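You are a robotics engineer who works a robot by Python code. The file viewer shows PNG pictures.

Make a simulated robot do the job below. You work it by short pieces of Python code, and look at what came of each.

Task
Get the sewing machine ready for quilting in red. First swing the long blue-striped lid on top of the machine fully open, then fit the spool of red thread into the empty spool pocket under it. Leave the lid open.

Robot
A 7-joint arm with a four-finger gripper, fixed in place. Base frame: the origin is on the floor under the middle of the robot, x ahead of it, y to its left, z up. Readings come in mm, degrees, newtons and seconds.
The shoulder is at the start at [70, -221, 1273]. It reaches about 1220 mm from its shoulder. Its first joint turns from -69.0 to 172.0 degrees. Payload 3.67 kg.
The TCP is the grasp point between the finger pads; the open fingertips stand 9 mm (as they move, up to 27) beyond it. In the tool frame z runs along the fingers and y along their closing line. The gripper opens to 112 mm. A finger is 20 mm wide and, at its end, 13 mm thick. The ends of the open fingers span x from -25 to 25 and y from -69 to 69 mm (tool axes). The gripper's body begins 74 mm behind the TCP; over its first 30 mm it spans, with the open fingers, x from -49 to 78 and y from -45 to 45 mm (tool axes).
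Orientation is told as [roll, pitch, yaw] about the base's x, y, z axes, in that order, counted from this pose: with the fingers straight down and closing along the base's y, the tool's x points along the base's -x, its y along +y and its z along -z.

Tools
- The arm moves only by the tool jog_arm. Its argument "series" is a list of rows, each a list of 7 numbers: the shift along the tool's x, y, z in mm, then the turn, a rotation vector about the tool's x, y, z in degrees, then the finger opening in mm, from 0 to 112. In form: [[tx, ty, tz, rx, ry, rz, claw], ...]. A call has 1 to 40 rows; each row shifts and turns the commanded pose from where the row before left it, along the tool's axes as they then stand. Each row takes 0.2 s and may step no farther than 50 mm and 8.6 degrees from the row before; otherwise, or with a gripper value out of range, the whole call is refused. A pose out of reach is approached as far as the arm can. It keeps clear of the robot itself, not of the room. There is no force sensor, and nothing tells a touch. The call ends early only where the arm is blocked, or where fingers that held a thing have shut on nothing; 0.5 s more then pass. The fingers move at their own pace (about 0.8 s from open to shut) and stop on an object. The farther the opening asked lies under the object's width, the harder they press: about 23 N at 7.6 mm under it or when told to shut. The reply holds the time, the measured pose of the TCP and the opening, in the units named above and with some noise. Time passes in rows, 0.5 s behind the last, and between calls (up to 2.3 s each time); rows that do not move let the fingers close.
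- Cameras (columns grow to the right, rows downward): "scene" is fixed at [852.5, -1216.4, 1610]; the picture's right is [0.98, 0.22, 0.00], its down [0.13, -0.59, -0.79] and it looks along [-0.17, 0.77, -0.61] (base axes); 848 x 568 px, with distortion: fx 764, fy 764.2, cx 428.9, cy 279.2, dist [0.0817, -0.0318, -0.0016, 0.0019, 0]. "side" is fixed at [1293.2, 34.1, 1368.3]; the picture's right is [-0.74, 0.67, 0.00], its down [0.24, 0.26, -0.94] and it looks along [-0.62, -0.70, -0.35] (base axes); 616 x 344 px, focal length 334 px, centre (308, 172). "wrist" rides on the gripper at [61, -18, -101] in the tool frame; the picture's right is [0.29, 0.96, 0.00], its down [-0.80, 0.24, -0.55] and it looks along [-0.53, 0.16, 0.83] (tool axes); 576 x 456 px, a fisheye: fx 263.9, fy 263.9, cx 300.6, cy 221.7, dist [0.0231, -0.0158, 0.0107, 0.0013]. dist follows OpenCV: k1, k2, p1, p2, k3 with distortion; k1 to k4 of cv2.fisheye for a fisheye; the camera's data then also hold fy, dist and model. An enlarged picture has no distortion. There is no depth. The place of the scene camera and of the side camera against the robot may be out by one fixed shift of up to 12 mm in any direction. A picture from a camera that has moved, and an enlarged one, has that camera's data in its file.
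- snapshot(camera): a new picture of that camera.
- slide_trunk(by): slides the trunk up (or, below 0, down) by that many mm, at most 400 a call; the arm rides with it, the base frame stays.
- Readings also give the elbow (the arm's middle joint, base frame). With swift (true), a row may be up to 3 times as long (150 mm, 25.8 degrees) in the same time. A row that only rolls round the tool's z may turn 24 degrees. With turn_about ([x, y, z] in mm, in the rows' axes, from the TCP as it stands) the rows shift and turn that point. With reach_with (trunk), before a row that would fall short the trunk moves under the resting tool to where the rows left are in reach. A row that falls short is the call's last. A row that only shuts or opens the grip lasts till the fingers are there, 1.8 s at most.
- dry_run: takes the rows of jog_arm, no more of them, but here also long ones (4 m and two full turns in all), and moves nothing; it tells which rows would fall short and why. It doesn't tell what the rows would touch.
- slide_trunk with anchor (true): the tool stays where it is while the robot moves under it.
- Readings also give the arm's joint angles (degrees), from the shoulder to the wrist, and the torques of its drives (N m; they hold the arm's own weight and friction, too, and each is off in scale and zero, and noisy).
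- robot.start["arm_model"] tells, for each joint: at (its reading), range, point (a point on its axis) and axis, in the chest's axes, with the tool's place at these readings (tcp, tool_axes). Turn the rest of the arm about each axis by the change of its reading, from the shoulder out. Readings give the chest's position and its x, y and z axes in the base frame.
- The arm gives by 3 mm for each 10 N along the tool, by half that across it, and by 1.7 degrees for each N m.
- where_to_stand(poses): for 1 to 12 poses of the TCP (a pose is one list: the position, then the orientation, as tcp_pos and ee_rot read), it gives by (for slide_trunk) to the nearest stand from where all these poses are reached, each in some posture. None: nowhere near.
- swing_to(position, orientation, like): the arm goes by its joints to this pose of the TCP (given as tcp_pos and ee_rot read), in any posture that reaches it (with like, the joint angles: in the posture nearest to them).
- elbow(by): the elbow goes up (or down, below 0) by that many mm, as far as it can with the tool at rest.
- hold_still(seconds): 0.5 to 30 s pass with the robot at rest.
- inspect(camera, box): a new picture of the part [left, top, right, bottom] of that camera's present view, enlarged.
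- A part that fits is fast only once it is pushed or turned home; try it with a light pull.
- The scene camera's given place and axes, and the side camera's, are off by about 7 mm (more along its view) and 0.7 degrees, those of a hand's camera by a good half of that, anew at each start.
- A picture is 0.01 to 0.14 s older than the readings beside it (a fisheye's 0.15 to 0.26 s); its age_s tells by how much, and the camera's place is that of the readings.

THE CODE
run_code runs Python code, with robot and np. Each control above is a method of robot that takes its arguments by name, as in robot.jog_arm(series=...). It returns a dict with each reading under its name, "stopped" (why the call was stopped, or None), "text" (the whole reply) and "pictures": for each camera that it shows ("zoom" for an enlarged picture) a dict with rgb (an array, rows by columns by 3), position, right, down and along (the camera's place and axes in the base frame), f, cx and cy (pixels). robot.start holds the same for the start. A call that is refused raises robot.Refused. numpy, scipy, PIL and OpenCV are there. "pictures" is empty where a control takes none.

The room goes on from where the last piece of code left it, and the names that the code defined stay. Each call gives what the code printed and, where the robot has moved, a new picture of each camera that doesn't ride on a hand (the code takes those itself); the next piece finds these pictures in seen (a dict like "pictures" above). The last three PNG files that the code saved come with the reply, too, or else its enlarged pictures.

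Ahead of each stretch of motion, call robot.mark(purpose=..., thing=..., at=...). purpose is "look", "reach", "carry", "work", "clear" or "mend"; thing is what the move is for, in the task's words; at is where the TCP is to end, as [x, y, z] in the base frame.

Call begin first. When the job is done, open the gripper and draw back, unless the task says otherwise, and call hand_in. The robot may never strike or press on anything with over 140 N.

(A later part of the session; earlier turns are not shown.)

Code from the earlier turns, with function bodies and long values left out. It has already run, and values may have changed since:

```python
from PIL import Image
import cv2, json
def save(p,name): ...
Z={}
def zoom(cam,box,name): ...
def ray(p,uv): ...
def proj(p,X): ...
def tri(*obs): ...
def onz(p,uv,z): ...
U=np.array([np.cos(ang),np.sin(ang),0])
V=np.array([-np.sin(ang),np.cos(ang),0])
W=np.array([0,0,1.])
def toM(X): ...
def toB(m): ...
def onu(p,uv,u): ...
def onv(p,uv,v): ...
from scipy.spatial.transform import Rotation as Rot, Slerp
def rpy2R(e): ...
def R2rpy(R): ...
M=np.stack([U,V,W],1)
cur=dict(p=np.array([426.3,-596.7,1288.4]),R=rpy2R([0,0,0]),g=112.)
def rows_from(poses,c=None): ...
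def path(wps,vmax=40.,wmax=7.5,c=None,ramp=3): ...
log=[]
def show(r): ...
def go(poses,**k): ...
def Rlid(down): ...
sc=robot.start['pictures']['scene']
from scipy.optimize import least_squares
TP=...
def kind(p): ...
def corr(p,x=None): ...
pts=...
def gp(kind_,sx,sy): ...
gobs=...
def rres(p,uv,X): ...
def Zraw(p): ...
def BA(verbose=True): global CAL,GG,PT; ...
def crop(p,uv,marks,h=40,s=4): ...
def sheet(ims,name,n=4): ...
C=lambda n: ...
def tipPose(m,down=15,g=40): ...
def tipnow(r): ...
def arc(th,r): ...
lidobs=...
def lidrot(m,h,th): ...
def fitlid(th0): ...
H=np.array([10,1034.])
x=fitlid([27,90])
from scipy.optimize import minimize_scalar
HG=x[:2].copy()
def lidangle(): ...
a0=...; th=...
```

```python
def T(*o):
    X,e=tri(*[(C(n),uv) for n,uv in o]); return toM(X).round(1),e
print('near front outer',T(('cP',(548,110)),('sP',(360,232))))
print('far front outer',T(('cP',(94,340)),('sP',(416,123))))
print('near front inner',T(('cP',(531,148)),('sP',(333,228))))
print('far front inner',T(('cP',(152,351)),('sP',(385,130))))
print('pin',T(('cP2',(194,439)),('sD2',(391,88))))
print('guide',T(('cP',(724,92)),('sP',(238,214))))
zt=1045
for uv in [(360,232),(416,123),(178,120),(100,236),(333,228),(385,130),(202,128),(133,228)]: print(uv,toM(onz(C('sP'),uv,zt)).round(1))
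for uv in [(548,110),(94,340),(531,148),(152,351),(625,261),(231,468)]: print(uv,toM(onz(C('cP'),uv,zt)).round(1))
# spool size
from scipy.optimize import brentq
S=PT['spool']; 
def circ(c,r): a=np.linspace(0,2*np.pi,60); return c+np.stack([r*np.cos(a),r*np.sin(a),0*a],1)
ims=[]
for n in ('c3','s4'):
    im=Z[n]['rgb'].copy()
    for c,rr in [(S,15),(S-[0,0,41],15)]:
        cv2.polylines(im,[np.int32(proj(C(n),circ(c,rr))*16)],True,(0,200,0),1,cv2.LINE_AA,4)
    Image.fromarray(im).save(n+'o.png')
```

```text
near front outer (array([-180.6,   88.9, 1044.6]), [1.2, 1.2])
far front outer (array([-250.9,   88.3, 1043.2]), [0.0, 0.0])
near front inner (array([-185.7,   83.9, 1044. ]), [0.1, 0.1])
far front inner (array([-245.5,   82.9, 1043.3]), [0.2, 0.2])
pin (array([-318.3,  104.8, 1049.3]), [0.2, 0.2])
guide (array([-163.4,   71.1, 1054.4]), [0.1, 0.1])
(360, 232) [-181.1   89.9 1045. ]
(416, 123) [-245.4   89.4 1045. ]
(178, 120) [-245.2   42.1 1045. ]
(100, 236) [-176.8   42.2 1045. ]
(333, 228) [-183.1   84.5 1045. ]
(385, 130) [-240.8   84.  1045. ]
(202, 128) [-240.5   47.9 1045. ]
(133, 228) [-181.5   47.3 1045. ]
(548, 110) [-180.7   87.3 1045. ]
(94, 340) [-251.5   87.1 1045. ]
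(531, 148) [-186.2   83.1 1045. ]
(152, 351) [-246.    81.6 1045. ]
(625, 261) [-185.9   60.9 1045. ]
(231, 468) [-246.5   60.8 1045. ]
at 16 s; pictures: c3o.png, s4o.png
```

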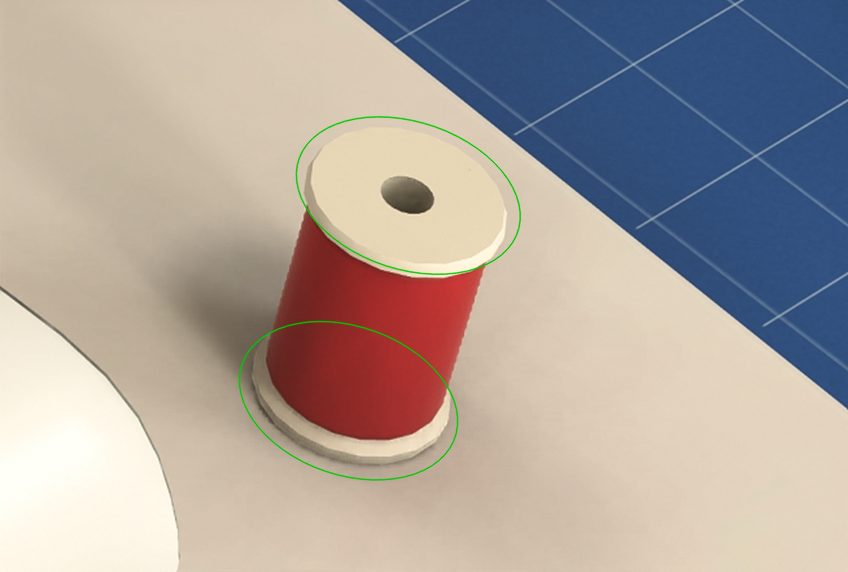

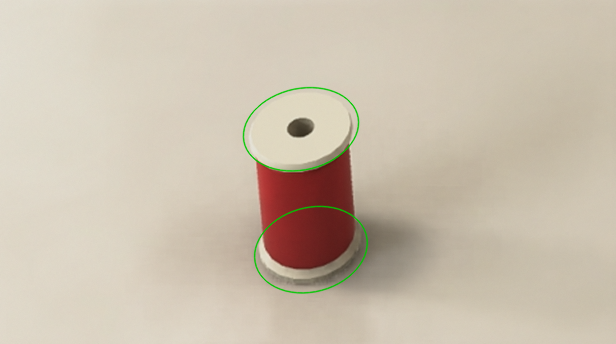

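```python
def Rpick(az=-30,t=10):
    a,t=np.radians(az),np.radians(t); h=np.array([np.cos(a),np.sin(a),0]); z=h*np.cos(t)-W*np.sin(t); x=W*np.cos(t)+h*np.sin(t)
    return np.stack([x,np.cross(z,x),z],1)
def mix(A,B,f): return Slerp([0,1],Rot.from_matrix([A,B]))(f).as_matrix()
RG=Rpick(); GP=np.array([-15,0,21.5])
grasp=PT['spool']-[0,0,15.3]-RG@GP
pre=grasp-RG[:,2]*42+[0,0,5]
print(toM(grasp),toM(pre),R2rpy(RG))
c1_=dict(p=toB([-88,45,1172]),R=Rlid(15),g=40)
pa=path([(c1_['p'],c1_['R'],40)],vmax=25,ramp=2)
wp=[(toB([10,165,1135]),mix(Rlid(15),RG,.35),45),(toB([160,215,990]),mix(Rlid(15),RG,.85),50),(pre,RG,52)]
pb=path(wp,c=c1_)
RP=Rlid(90)
rest=[(grasp,RG,52),(grasp+[0,0,100],RG,20),(toB([60,170,1130]),mix(RG,RP,.5),20),(toB([-230,64,1110]),RP,20),(toB([-230,64,1072]),RP,20)]
print(len(pa),len(pb)); print(robot.dry_run(series=rows_from(pa+pb+rest))['text'])
for q in pb: print(toM(q[0]).round(0),R2rpy(q[1]).round(0))
print('table corner',toM(onz(corr(sc),(603,330),841.5)),'chair2',onz(corr(sc),(570,113),960))
```

```text
[213.632 145.806 884.363] [202.717 185.701 896.656] [  0.  80. 150.]
5 17
every row is in reach
[ -84.   51. 1172.] [-75.   1.  45.]
[ -73.   68. 1170.] [-76.   5.  46.]
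[ -56.   95. 1165.] [-77.  10.  48.]
[ -35.  124. 1157.] [-77.  17.  51.]
[ -14.  147. 1147.] [-78.  24.  53.]
[   8.  164. 1136.] [-78.  30.  55.]
[  30.  176. 1123.] [-78.  37.  58.]
[  54.  187. 1106.] [-77.  44.  60.]
[  78.  196. 1085.] [-76.  50.  64.]
[ 102.  204. 1062.] [-74.  57.  68.]
[ 125.  211. 1037.] [-70.  63.  73.]
[ 146.  214. 1010.] [-64.  69.  81.]
[165. 215. 982.] [-52.  75.  94.]
[182. 207. 949.] [-37.  78. 111.]
[194. 196. 921.] [-18.  80. 131.]
[200. 189. 903.] [ -5.  80. 145.]
[203. 186. 897.] [  0.  80. 150.]
table corner [270.773 315.61  841.5  ] chair2 [826.193 250.29  960.   ]
at 16 s; pictures: scene, side
```

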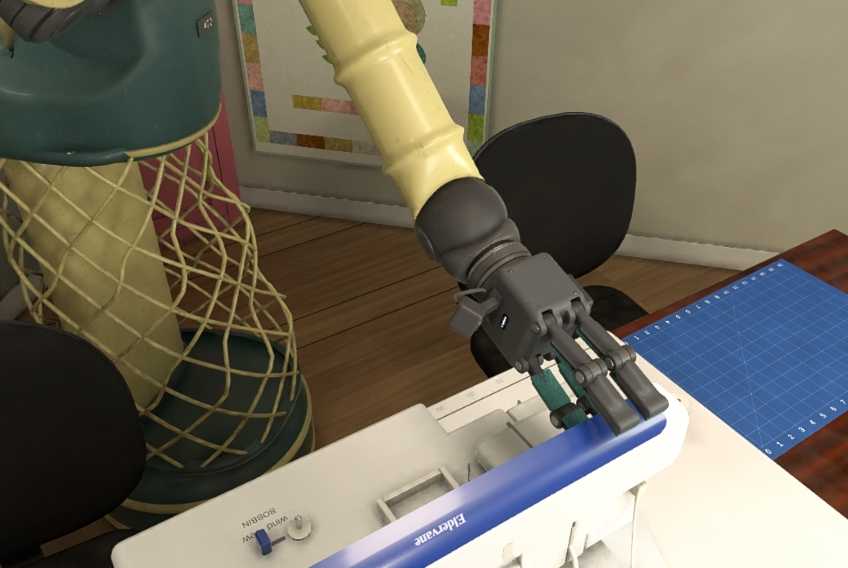

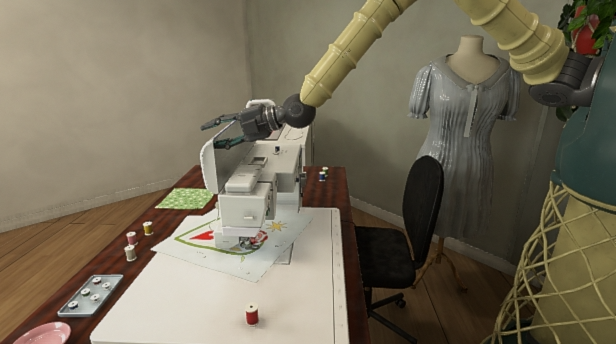

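```python
robot.mark(purpose='clear',thing='long blue-striped lid',at=c1_['p'].round(1).tolist())
r=go(pa); a=lidangle(); print('lid',a)
if a>94:
    robot.mark(purpose='reach',thing='spool of red thread',at=grasp.round(1).tolist())
    r=go(pb); TP['F']=(np.array(r['tcp_pos']),rpy2R(r['ee_rot']))
    print('lid',lidangle())
    zoom('wrist',[200,120,400,320],'wF')
    zoom('side',[225,240,405,344],'sF')
    zoom('scene',[500,270,700,430],'cF')
```

```text
t 17.1 stopped None tcpM [ -89.2   43.8 1170.5] cmdM [ -88.   45. 1172.] rot [-74.7, 0.1, 44.8] cmd [-75.   -0.   44.7] gap 39.5
 q [135.7, 20.1, -19.5, 96.0, -153.6, -41.0, 74.1] tau [39.85, -16.58, 0.16, -14.1, -0.23, -1.16, -0.17] elbow [431.1, -411.8, 1593.1] chest z 1273.9
lid 96.8838539306548
t 21.5 stopped None tcpM [201.  184.1 895.5] cmdM [202.7 185.7 896.7] rot [-0.5, 79.6, 149.1] cmd [  0.  80. 150.] gap 51.7
 q [101.5, -10.9, -22.1, 84.4, -143.8, -51.3, 9.4] tau [49.44, 0.51, -8.48, -9.2, 0.15, -1.26, -0.03] elbow [579.1, -136.3, 1344.5] chest z 1274.4
lid 96.8838539306548
wF (576, 576, 3) 689.3 289.8 293.1
sF (344, 616, 3) 1106.5 284.8 -224.9
cF (572, 848, 3) 2739.3 -183.4 32.8
at 22 s; pictures: scene, side, wF.png, sF.png, cF.png
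```

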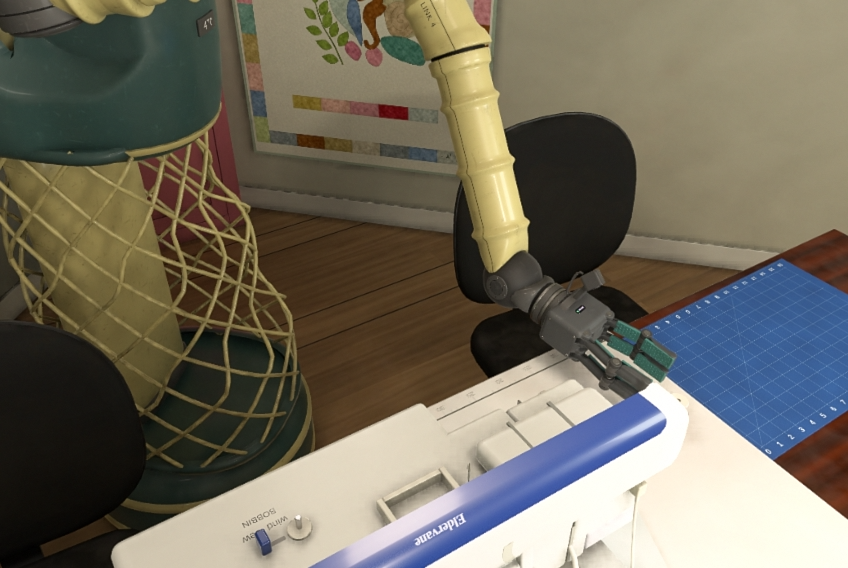

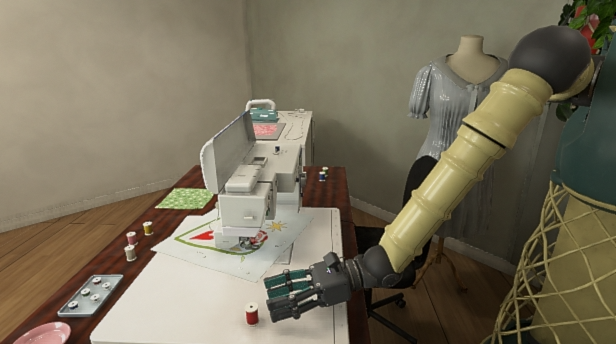

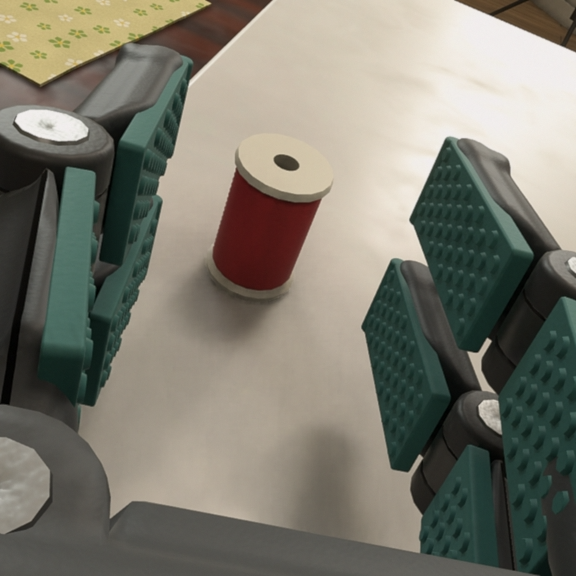

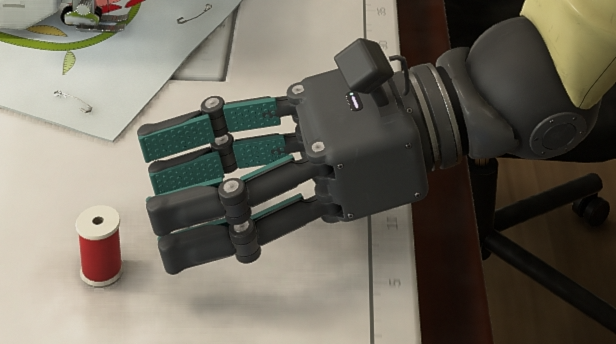

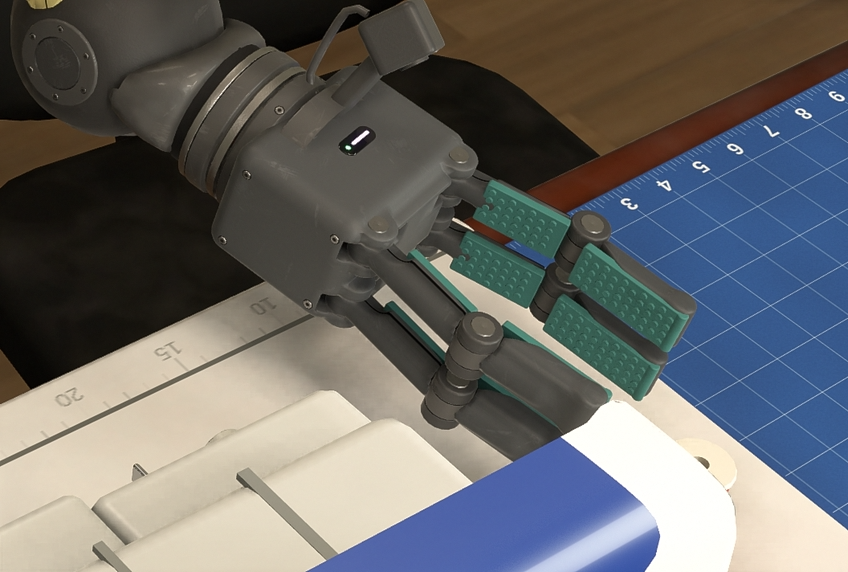

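```python
def kn(sx,sy,gap):
    def f(g):
        L=np.hypot(g[4]-g[1],g[5]-g[2]); y=g[4]+(gap-40.8)/2
        return [sx*g[3],sy*y,g[2]+np.sqrt(L*L-(y-g[1])**2)]
    return f
pts['spool'].append(('wF',(286,162.5)))
gobs+=[('cF','F',(458,156),gp('pin',1,-1)),('cF','F',(380,226),gp('pin',1,1)),('sF','F',(318,147),gp('pin',1,-1)),('sF','F',(296.5,90),gp('pin',1,1)),
('cF','F',(592,223),kn(1,-1,51.7)),('cF','F',(483,327),kn(1,1,51.7)),('sF','F',(231,186),kn(1,-1,51.7)),('sF','F',(212,102),kn(1,1,51.7)),('wF','F',(51,126),kn(1,-1,51.7))]
pts['pk_near']=[('cP',(531,148)),('sP',(333,228))]; pts['pk_far']=[('cP',(152,351)),('sP',(385,130))]; pts['bpin']=[('cP2',(194,439)),('sD2',(391,88))]
g0=GG.copy(); BA()
S=PT['spool']; im=Z['wF']['rgb'].copy()
for c,rr in [(S,13.4),(S-[0,0,39.5],13.4)]:
    cv2.polylines(im,[np.int32(proj(C('wF'),circ(c,rr))*16)],True,(0,200,0),1,cv2.LINE_AA,4)
Image.fromarray(im).save('o.png')
print('spool in tool',TP['F'][1].T@(S-TP['F'][0]))
```

```text
[[ -3.969 -11.745  13.818   0.378   0.558  -0.35 ]
 [  4.232  -4.284  -1.341  -0.166   0.012   0.368]
 [  0.132   0.313  -7.54   -0.261   0.296  -0.092]]
{'xp': np.float64(26.6), 'yp': np.float64(27.9), 'zp': np.float64(-77.2), 'xk': np.float64(26.5), 'ykA': np.float64(33.6), 'zkA': np.float64(-22.3), 'yk0': np.float64(69.2), 'zk0': np.float64(-40.6), 'ztA': np.float64(26.6)}
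spool [215.8 126.8 881.1] [-0.7 -0.  -0.1  1.8  0.6 -1.4]
stripe_low [ -54.5  133.1 1037.1] [-0.3  2.2 -0.3 -0.8  1.6 -0.5]
stripe_top [ -47.2  111.1 1068.1] [ 0.8 -2.7  0.1  0.1  1.9 -2. ]
led [-127.1  135.  1005.4] [-0.9  0.9 -0.   0.   0.8 -0.7]
N [ -23.1  132.  1013.4] [-0.5  0.7 -0.  -0.1  1.3 -1.1]
tab [ -52.9  135.4 1018.1] [ 0.1  0.1 -0.1 -0.1]
star [-170.   118.6  842.3] [ 0.2  0.5 -0.4 -0.  -0.2 -0.3]
slot_end [-167.   180.6  986.7] [-0.2 -0.2  0.2  0.2]
tape [-200.3   71.3 1069.4] [ 0.1  0.1  0.2 -0.1]
star_tip [-187.6  149.5  843.4] [-0.2  0.2 -0.4 -0.4  0.2 -0. ]
stripe_far [-455.3  107.8 1064.9] [ 0.1 -0.1 -0.  -0. ]
seam [ -74.8  114.3 1021.4] [-0.1  0.   0.1 -0. ]
pk_near [-185.6   83.7 1044.1] [ 0.2  0.2  0.2 -0.1]
pk_far [-245.2   82.8 1043.5] [ 0.3  0.3  0.5 -0.3]
bpin [-318.   104.7 1049.4] [-0.2 -0.3 -0.3  0.2]
[-2.3 -0.4 -1.6  2.1 -0.2  0.4 -0.7  0.9  0.1 -0.7 -0.3  0.1 -0.3  0.1
 -0.6  0.1  1.6 -0.3  1.   0.3 -0.   0.1 -0.1  2.3 -0.3 -0.1  0.3  1.
 -1.4 -0.5 -0.1  0.2 -0.6 -1.5  0.8  0.5 -0.4 -0.4 -0.3 -0.4  0.7  0.7
 -0.1  0.2 -0.3 -0.5 -1.   0.4 -0.2  0.3  0.4  0.6 -0.9  0.4  0.1 -0.1
 -0.  -0.1 -0.9  2.1  0.4 -1.1  0.6  0.9 -0.7 -0.4  0.7 -0.   0.5  0.3
 -0.5  0.5  0.4 -0.8  0.8 -0.3 -0.3 -0.1 -0.2 -0.2 -0.  -2.5]
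spool in tool [-3.509  0.46  60.81 ]
at 22 s; pictures: o.png
```

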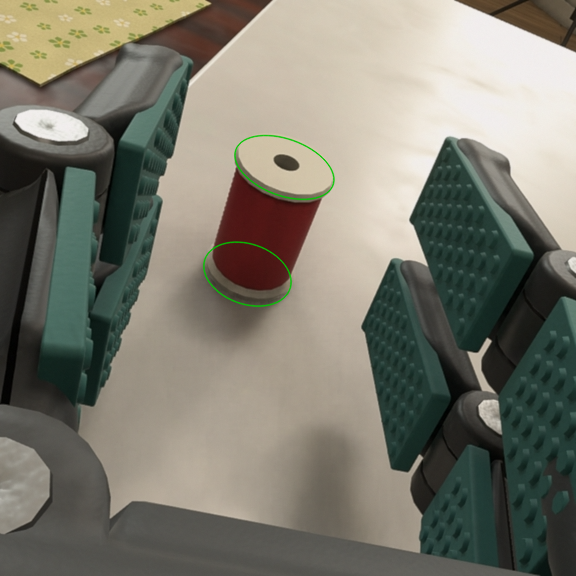

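```python
off=np.array(log[-1]['tcp_pos'])-cur['p']
grasp=S-[0,0,15.0]-RG@GP
robot.mark(purpose='reach',thing='spool of red thread',at=grasp.round(1).tolist())
r=go(path([(grasp-0.8*off,RG,40)],vmax=13,ramp=2)); TP['G']=(np.array(r['tcp_pos']),rpy2R(r['ee_rot']))
zoom('wrist',[240,150,380,290],'wG')
zoom('side',[225,280,325,340],'sG')
print('spool top in tool',TP['G'][1].T@(S-TP['G'][0]),'grip pt',TP['G'][1].T@(S-[0,0,15]-TP['G'][0]))
print(proj(C('wG'),S),proj(C('sG'),S))
```

```text
t 23.0 stopped None tcpM [211.  145.1 884.9] cmdM [212.3 146.  885.5] rot [1.2, 79.9, 151.3] cmd [  0.  80. 150.] gap 40.2
 q [98.3, -8.5, -23.5, 77.0, -144.0, -48.1, 7.6] tau [51.84, -0.46, -8.64, -9.66, 0.13, -1.39, -0.06] elbow [585.5, -157.0, 1317.2] chest z 1274.4
wG (576, 576, 3) 1030.7 247.5 295.0
sG (344, 616, 3) 1917.9 497.2 -619.2
spool top in tool [-0.449  0.208 19.323] grip pt [-15.217   0.153  21.953]
[[246.705 193.445]] [[173.219 150.562]]
at 23 s; pictures: scene, side, wG.png, sG.png
```

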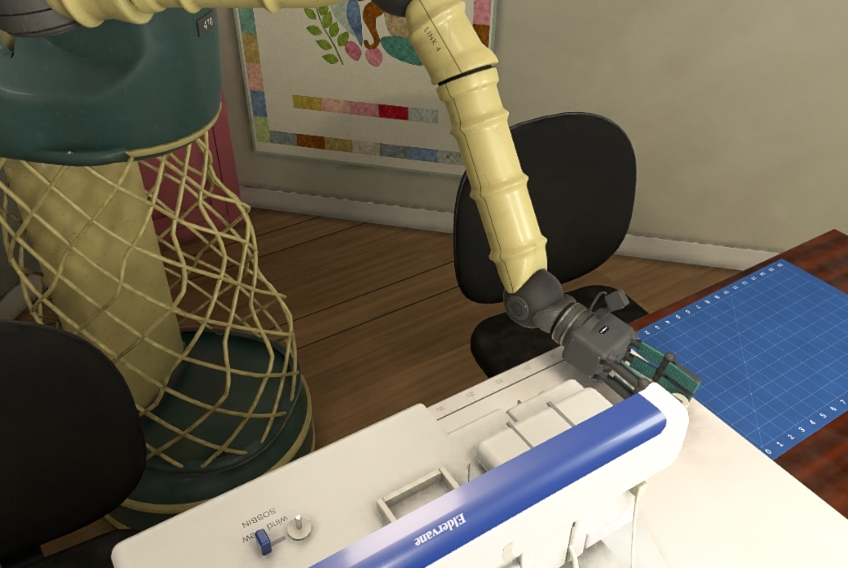

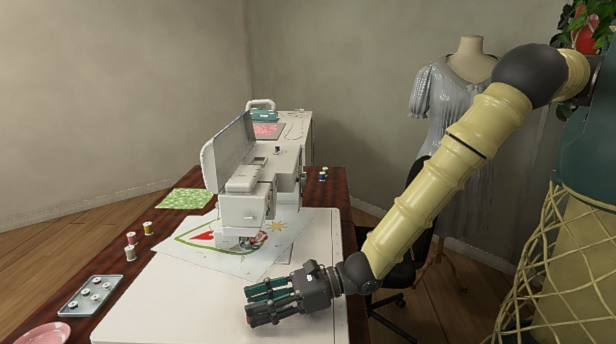

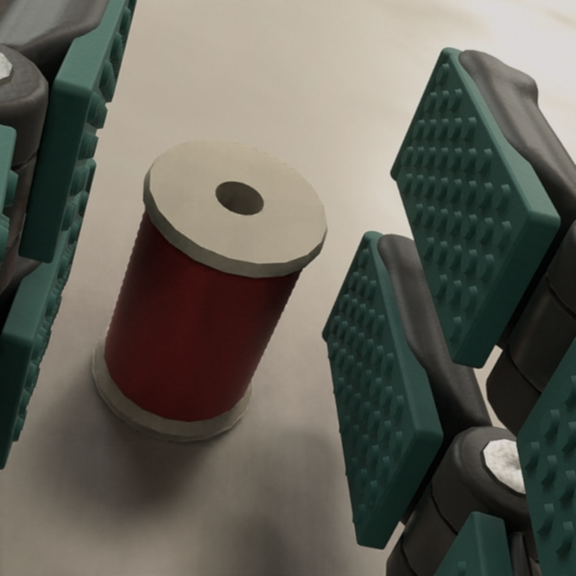

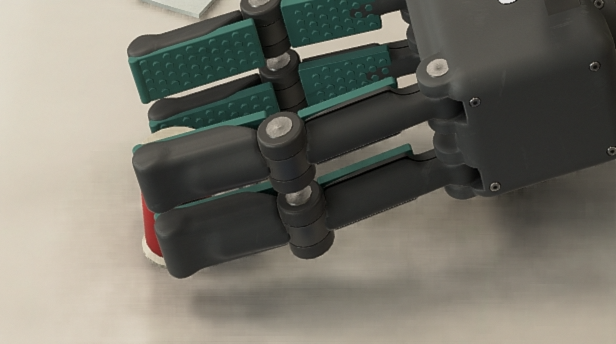

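```python
r=go([(cur['p'],RG,17)])
zoom('wrist',[240,150,380,290],'wH')
zoom('side',[225,280,325,340],'sH');
```

```text
t 23.8 stopped None tcpM [211.  144.1 884.1] cmdM [212.3 146.  885.5] rot [1.3, 79.8, 151.2] cmd [  0.  80. 150.] gap 26.8
 q [98.4, -8.4, -23.5, 77.0, -144.0, -48.1, 7.6] tau [51.61, 0.28, -8.48, -9.95, 0.24, -1.4, -0.12] elbow [584.2, -157.8, 1315.8] chest z 1274.4
wH (576, 576, 3) 1030.7 247.5 295.0
sH (344, 616, 3) 1917.9 497.2 -619.2
at 24 s; pictures: scene, side, wH.png, sH.png
```

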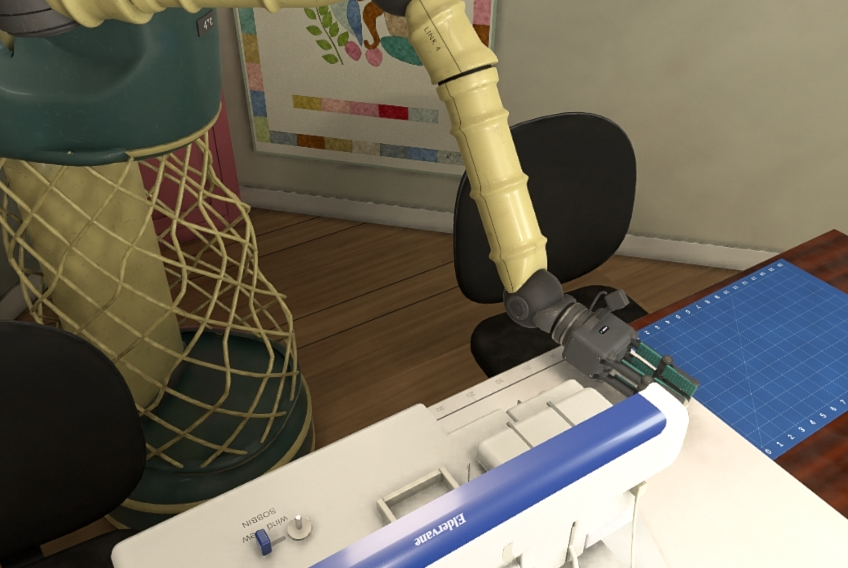

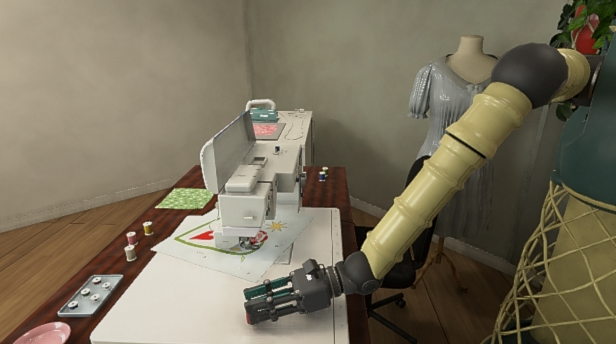

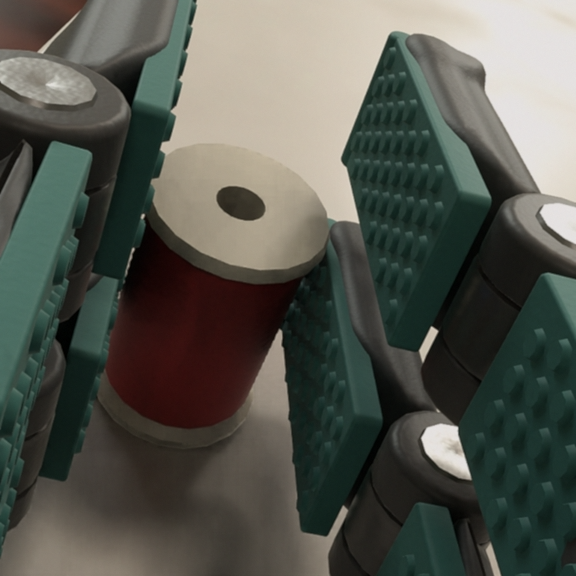

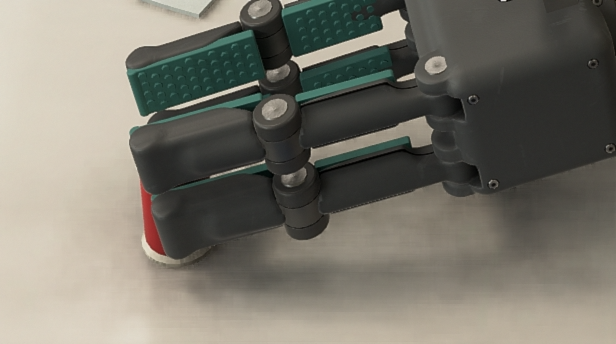

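```python
RP=rpy2R([0,0,45.2])
hover=toB([-234.6,65,1100])
wp=[(cur['p']+[0,0,45]+4*V,RG,17),(toB([130,185,1060]),mix(RG,RP,.27),17),(toB([-40,160,1150]),mix(RG,RP,.65),17),(toB([-205,85,1140]),mix(RG,RP,.97),17),(hover,RP,17)]
pc=path(wp,vmax=36,wmax=7)
import itertools
def boxpts(lo,hi): return np.array(list(itertools.product(*[np.linspace(a,b,4) for a,b in zip(lo,hi)])))
hull=np.vstack([boxpts([-41,-14,5],[0,14,39]),boxpts([-27,-36,-75],[27,36,27]),boxpts([-49,-45,-270],[45,45,-74]),boxpts([40,-45,-150],[100,10,-85])])
obs={'lid':([-470,-45,1020],[20,12,1160]),'body':([-480,0,840],[20,135,1032]),'panel':([-480,0,840],[-145,200,1032]),'block':([-152,35,1030],[10,100,1060]),'guide':([-166,60,1030],[-160,78,1056]),'bobbin':([-350,92,1030],[-305,118,1052])}
def clear(ps):
    out={}
    for k,(lo,hi) in obs.items():
        out[k]=round(min(np.linalg.norm(np.maximum(0,np.maximum(lo-m,m-hi)),axis=1).min() for m in [toM(p+hull@R.T) for p,R,_ in ps]),1)
    return out
print(len(pc),clear(pc)); print(robot.dry_run(series=rows_from(pc))['text'])
print(np.array([toM(p[0]) for p in pc]).round(0))
```

```text
23 {'lid': np.float64(15.9), 'body': np.float64(29.0), 'panel': np.float64(29.0), 'block': np.float64(37.4), 'guide': np.float64(26.7), 'bobbin': np.float64(47.9)}
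every row is in reach
[[ 212.  146.  893.]
 [ 212.  148.  912.]
 [ 212.  152.  941.]
 [ 202.  159.  972.]
 [ 185.  169. 1001.]
 [ 163.  178. 1027.]
 [ 141.  184. 1050.]
 [ 120.  185. 1069.]
 [  98.  183. 1087.]
 [  74.  181. 1105.]
 [  49.  177. 1122.]
 [  22.  173. 1135.]
 [  -4.  167. 1145.]
 [ -31.  162. 1150.]
 [ -59.  155. 1150.]
 [ -89.  144. 1149.]
 [-119.  131. 1148.]
 [-150.  116. 1146.]
 [-178.  100. 1144.]
 [-204.   86. 1140.]
 [-223.   74. 1122.]
 [-231.   67. 1106.]
 [-235.   65. 1100.]]
at 24 s; pictures: scene, side
```

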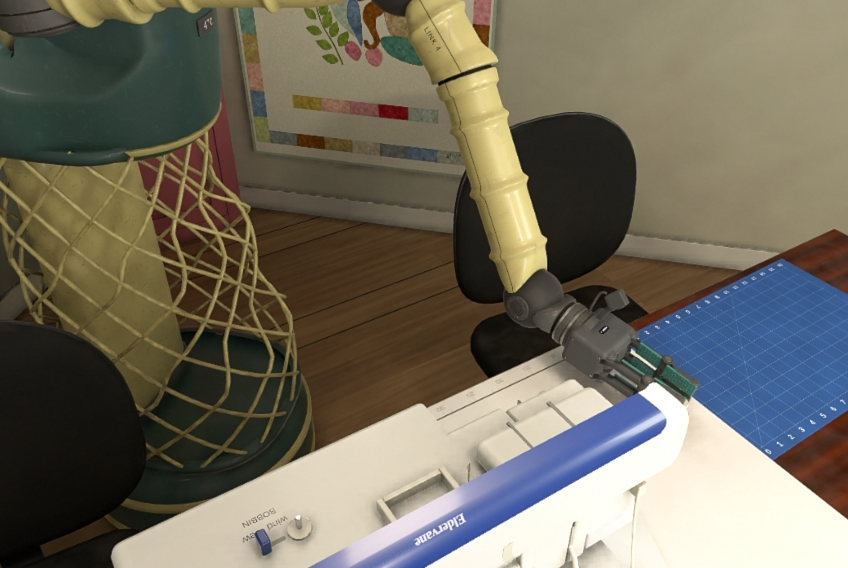

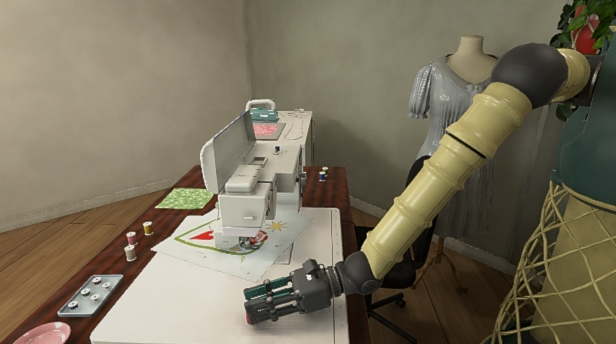

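```python
robot.mark(purpose='carry',thing='spool of red thread',at=toB([-234.6,65,1072]).round(1).tolist())
r=go(pc); TP['I']=(np.array(r['tcp_pos']),rpy2R(r['ee_rot']))
zoom('wrist',[210,100,410,300],'wI')
zoom('side',[235,130,290,172],'sI')
zoom('scene',[340,410,500,540],'cI');
```

```text
t 29.6 stopped None tcpM [-232.3   67.5 1099.9] cmdM [-234.6   65.  1100. ] rot [-0.1, 0.5, 45.0] cmd [ 0.   0.  45.2] gap 26.8
 q [136.5, 46.9, -3.2, 64.5, -33.5, -64.4, -67.6] tau [35.62, -28.53, 9.42, -14.55, -0.02, 0.3, -0.07] elbow [339.6, -603.0, 1504.1] chest z 1273.1
wI (576, 576, 3) 672.3 257.9 356.0
sI (344, 616, 3) 2739.9 680.7 344.0
cI (572, 848, 3) 3403.3 463.7 -581.3
at 30 s; pictures: scene, side, wI.png, sI.png, cI.png
```

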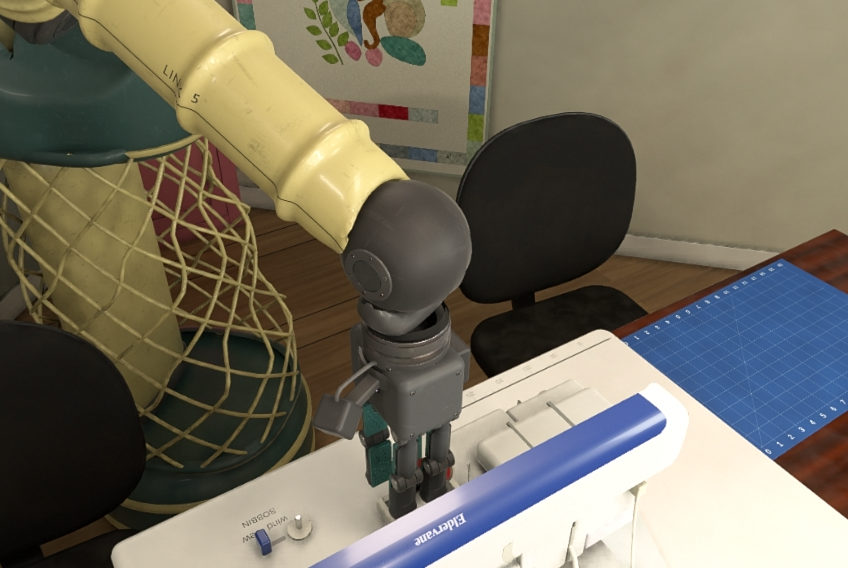

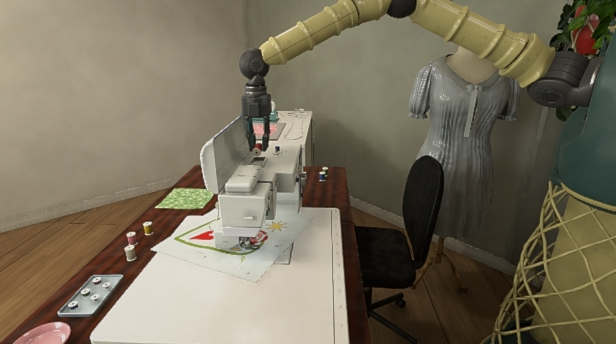

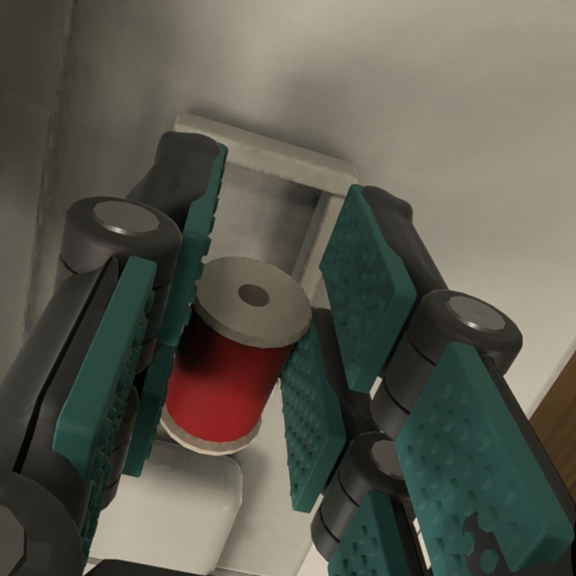

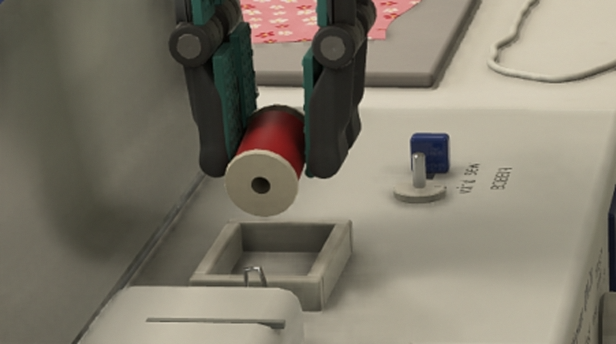

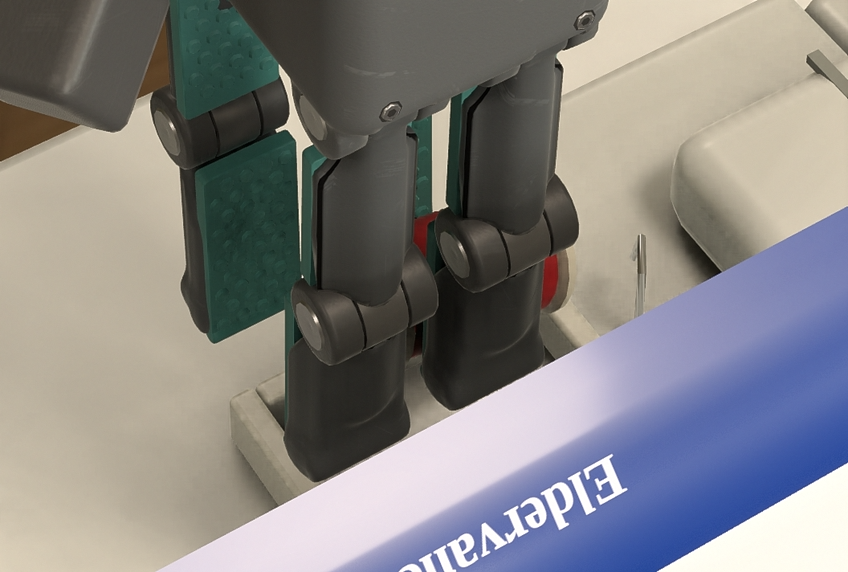

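```python
p,R=TP['I']
ob=[('cI',(168,130),kn(1,1,26.8)),('cI',(310,327),kn(1,-1,26.8)),('sI',(188,47),kn(-1,-1,26.8)),('sI',(333,48),kn(-1,1,26.8))]
s=least_squares(lambda d:sum([rres(dict(C(n),raw=Z[n]),uv,p+M@d+R@np.array(f(GG))) for n,uv,f in ob],[]),np.zeros(3)); print('gripper seen - read (M)',s.x,np.round(s.fun,1))
zt=1043.8
print('side inner',[toM(onz(C('sP'),uv,zt)).round(1) for uv in [(333,228),(385,130),(202,128),(133,228)]])
print('wrist rim: far rear outer, far front outer, far front inner',[toM(onz(C('wI'),uv,zt)).round(1) for uv in [(176,119),(359,175),(331,192),(298,284)]])
print('side outer far',[toM(onz(C('sP'),uv,zt)).round(1) for uv in [(178,120),(416,123)]])
top=np.array([-0.2,0,18.3]); ax=np.array([-.985,0,.174])
for n,pt in (('top',top),('bottom',top+38.5*ax)): print(n,toM(p+R@pt).round(1),proj(C('wI'),p+R@pt),proj(C('sI'),p+M@s.x+R@pt))
print('floor',onv(C('cP'),(531,205),83.5),onu(C('sP'),(280,184),-245.3))
```

```text
gripper seen - read (M) [-0.074 -0.833  1.558] [ 1.   0.3 -0.8 -0.1  0.7 -0.  -0.4 -0.2]
side inner [array([-186.7,   83.6, 1043.8]), array([-244.6,   83.1, 1043.8]), array([-244.4,   47. , 1043.8]), array([-185.2,   46.3, 1043.8])]
wrist rim: far rear outer, far front outer, far front inner [array([-252.2,   40.4, 1043.8]), array([-252.5,   87.5, 1043.8]), array([-246.3,   82.4, 1043.8]), array([-218.9,   83. , 1043.8])]
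side outer far [array([-249.2,   41.2, 1043.8]), array([-249.1,   88.5, 1043.8])]
top [-232.2   67.5 1081.6] [[260.293 293.626]] [[280.484 134.054]]
bottom [-194.4   67.7 1074.6] [[216.12  406.788]] [[261.88  182.467]]
floor [-185.301   83.5   1031.979] [-245.3     61.542 1032.083]
at 30 s; pictures: none, as the robot has not moved
```

```python
end=toB([-235.2,64.3,1071.8])
robot.mark(purpose='carry',thing='spool of red thread',at=end.round(1).tolist())
r=go(path([(end,RP,17)],vmax=8,ramp=2)); TP['J']=(np.array(r['tcp_pos']),rpy2R(r['ee_rot']))
zoom('wrist',[210,100,410,300],'wJ')
zoom('side',[240,142,285,172],'sJ')
zoom('scene',[350,440,490,540],'cJ');
```

```text
t 31.3 stopped None tcpM [-233.7   65.1 1071.4] cmdM [-235.2   64.3 1071.8] rot [0.0, 0.2, 45.0] cmd [ 0.   0.  45.2] gap 26.8
 q [134.2, 47.6, -2.6, 64.5, -33.2, -62.3, -67.9] tau [33.81, -26.4, 8.89, -13.79, -0.04, -0.01, -0.16] elbow [346.1, -606.7, 1488.6] chest z 1273.2
wJ (576, 576, 3) 672.3 257.9 356.0
sJ (344, 616, 3) 3835.8 829.7 344.0
cJ (572, 848, 3) 4429.4 475.7 -928.9
at 31 s; pictures: scene, side, wJ.png, sJ.png, cJ.png
```

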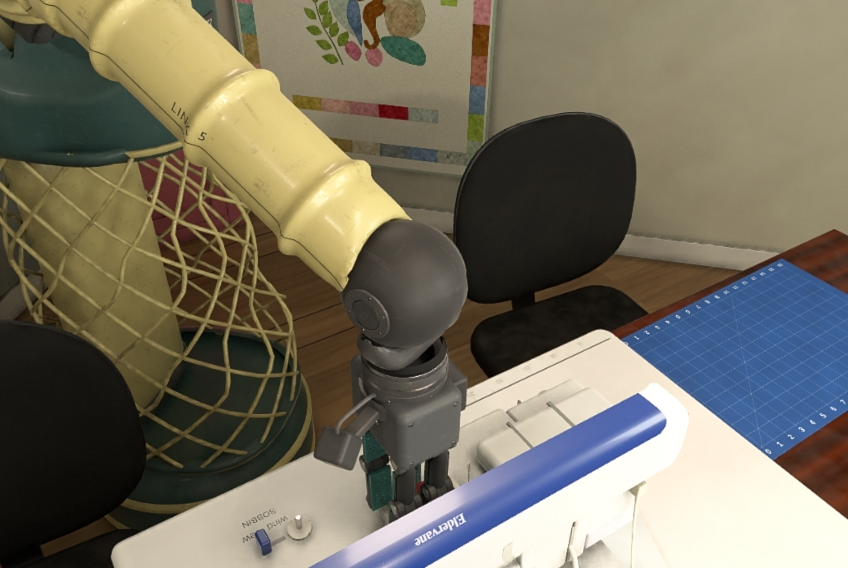

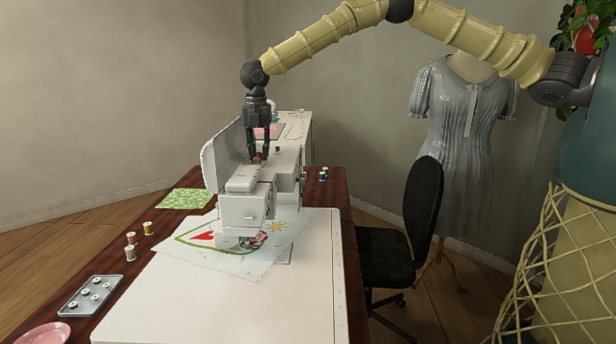

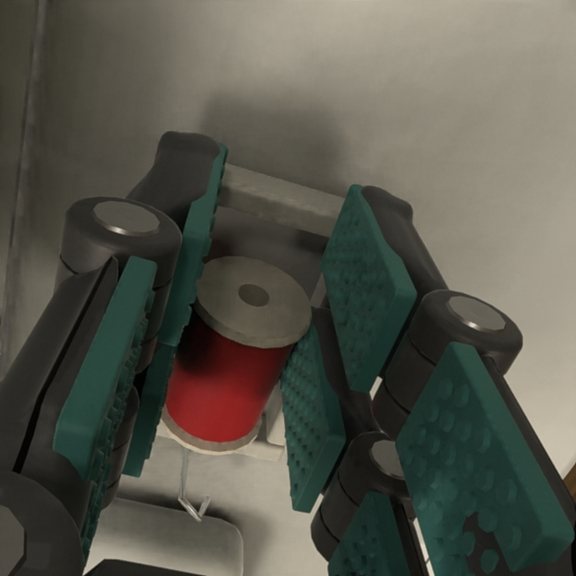

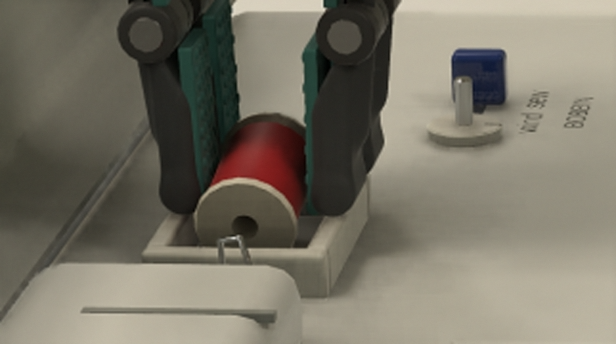

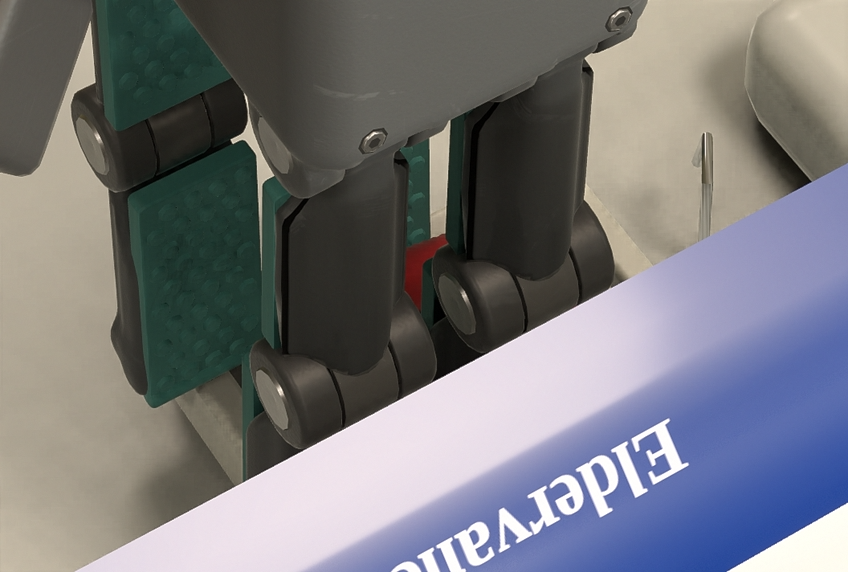

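```python
end2=end-[0,0,1.6]
robot.mark(purpose='carry',thing='spool of red thread',at=end2.round(1).tolist())
r=go([(end2,RP,17)])
robot.mark(purpose='clear',thing='spool of red thread',at=end2.round(1).tolist())
r=go([(end2,RP,42)])
zoom('wrist',[210,100,410,300],'wK')
zoom('side',[240,142,285,172],'sK');
```

```text
t 31.8 stopped None tcpM [-233.8   65.2 1071.3] cmdM [-235.2   64.3 1070.2] rot [0.0, 0.1, 45.0] cmd [ 0.   0.  45.2] gap 26.8
 q [134.2, 47.7, -2.6, 64.5, -33.1, -62.3, -68.0] tau [32.77, -27.15, 9.24, -12.64, 0.16, 0.09, -0.2] elbow [346.1, -606.7, 1488.6] chest z 1273.2
t 32.4 stopped None tcpM [-234.8   65.2 1071.7] cmdM [-235.2   64.3 1070.2] rot [0.0, 0.1, 45.0] cmd [ 0.   0.  45.2] gap 41.4
 q [134.1, 47.7, -2.5, 64.3, -33.1, -62.3, -68.0] tau [32.66, -26.97, 9.07, -13.23, -0.01, 0.21, -0.18] elbow [343.7, -607.1, 1491.8] chest z 1273.1
wK (576, 576, 3) 672.3 257.9 356.0
sK (344, 616, 3) 3835.8 829.7 344.0
at 32 s; pictures: scene, side, wK.png, sK.png
```

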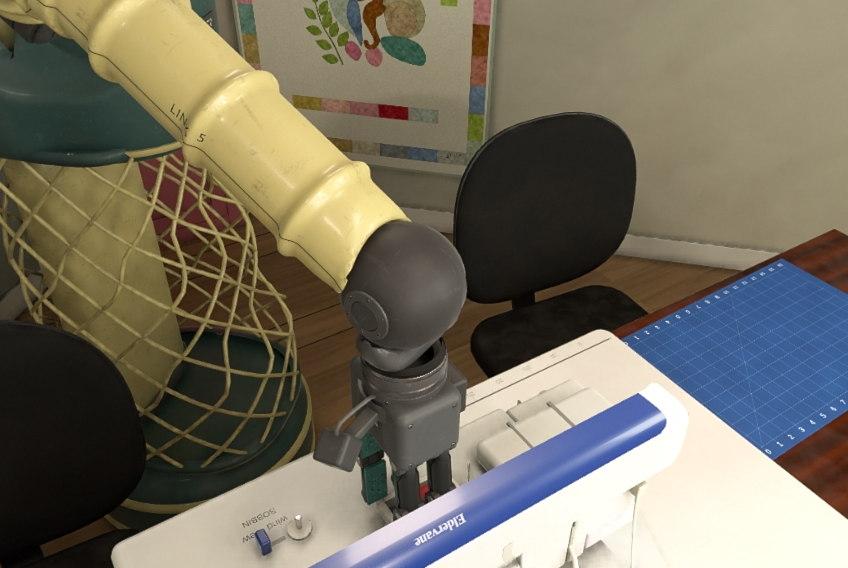

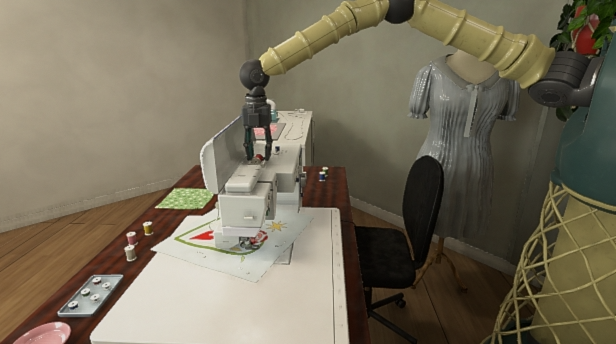

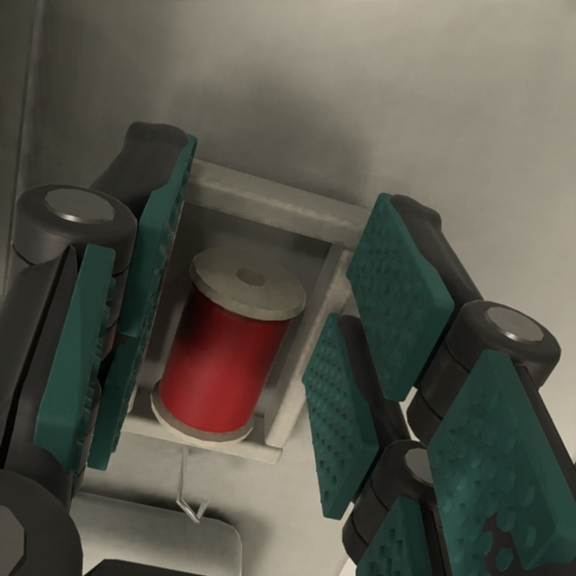

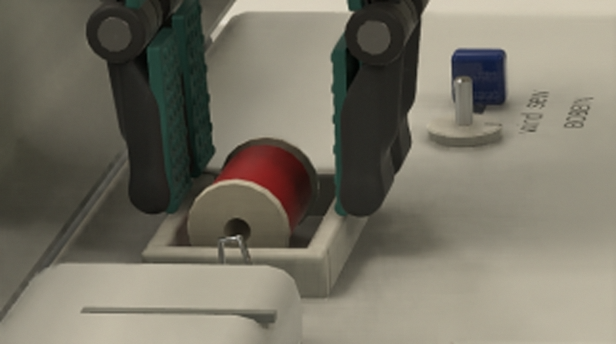

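```python
away=toB([-235,200,1250])
pd=path([(toB([-235.2,66,1115]),RP,42),(toB([-235,120,1200]),RP,70),(away,RP,112)],vmax=36)
print(robot.dry_run(series=rows_from(pd))['text'])
robot.mark(purpose='clear',thing='spool of red thread',at=away.round(1).tolist())
r=go(pd); print('lid',lidangle())
zoom('scene',[220,400,560,568],'cL')
zoom('side',[190,110,350,270],'sL')
zoom('wrist',[170,40,430,300],'wL');
```

```text
every row is in reach
t 35.6 stopped None tcpM [-236.7  201.3 1249.8] cmdM [-235.  200. 1250.] rot [0.0, 0.2, 44.9] cmd [ 0.   0.  45.2] gap 111.8
 q [164.0, 41.7, -14.0, 87.2, -37.0, -67.3, -58.2] tau [25.32, -33.49, 12.27, -14.54, 0.04, 0.33, -0.18] elbow [207.7, -572.1, 1629.4] chest z 1272.6
lid 96.6435800380751
cL (572, 848, 3) 1915.8 520.7 -153.5
sL (344, 616, 3) 719.2 389.7 133.3
wL (576, 576, 3) 447.2 289.4 415.2
at 36 s; pictures: scene, side, cL.png, sL.png, wL.png
```

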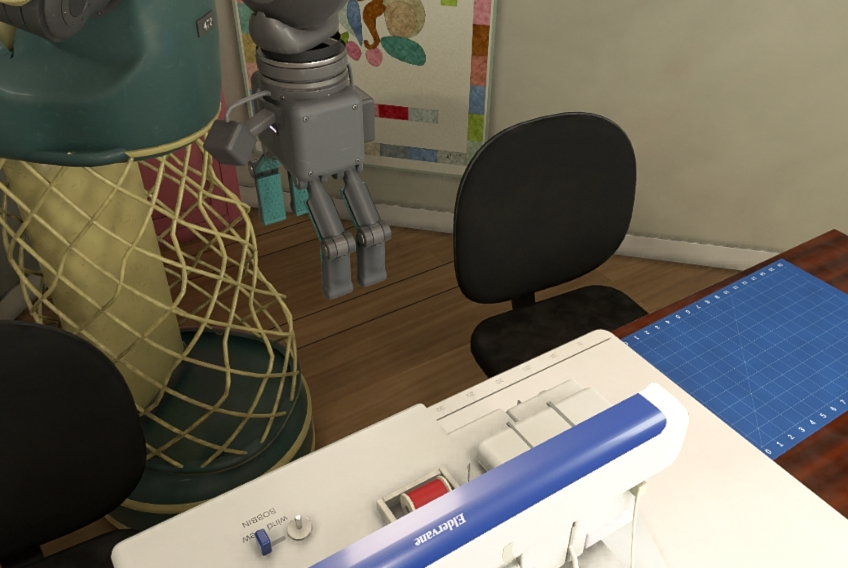

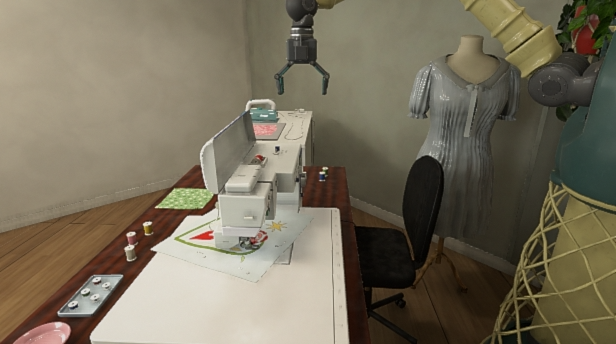

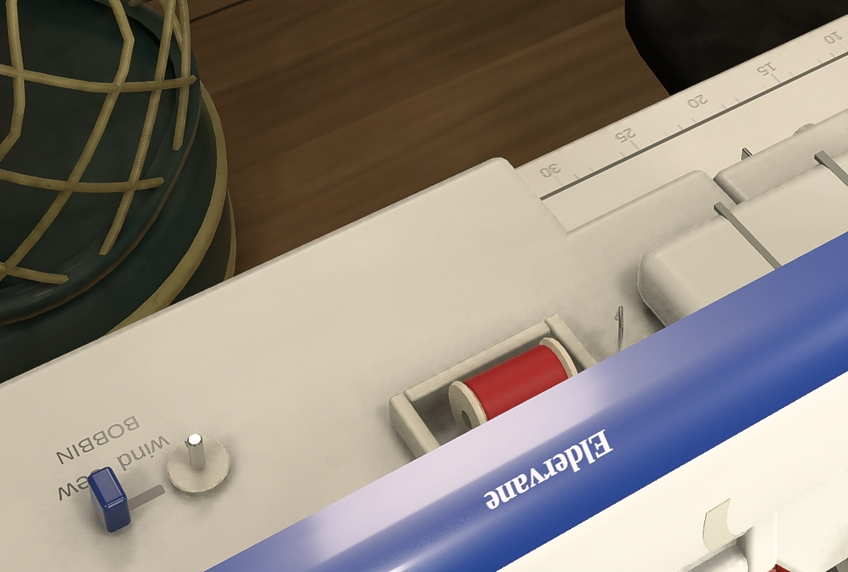

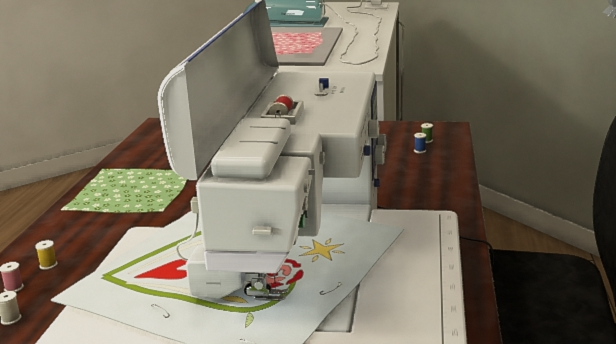

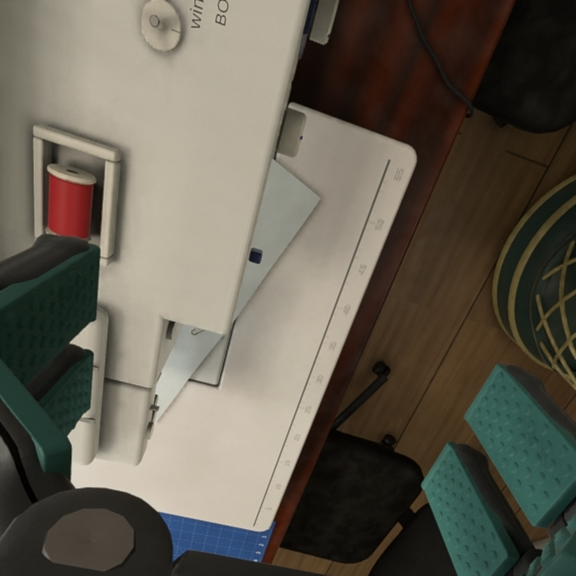

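Request:
hand_in()

```text
Handed in.
```

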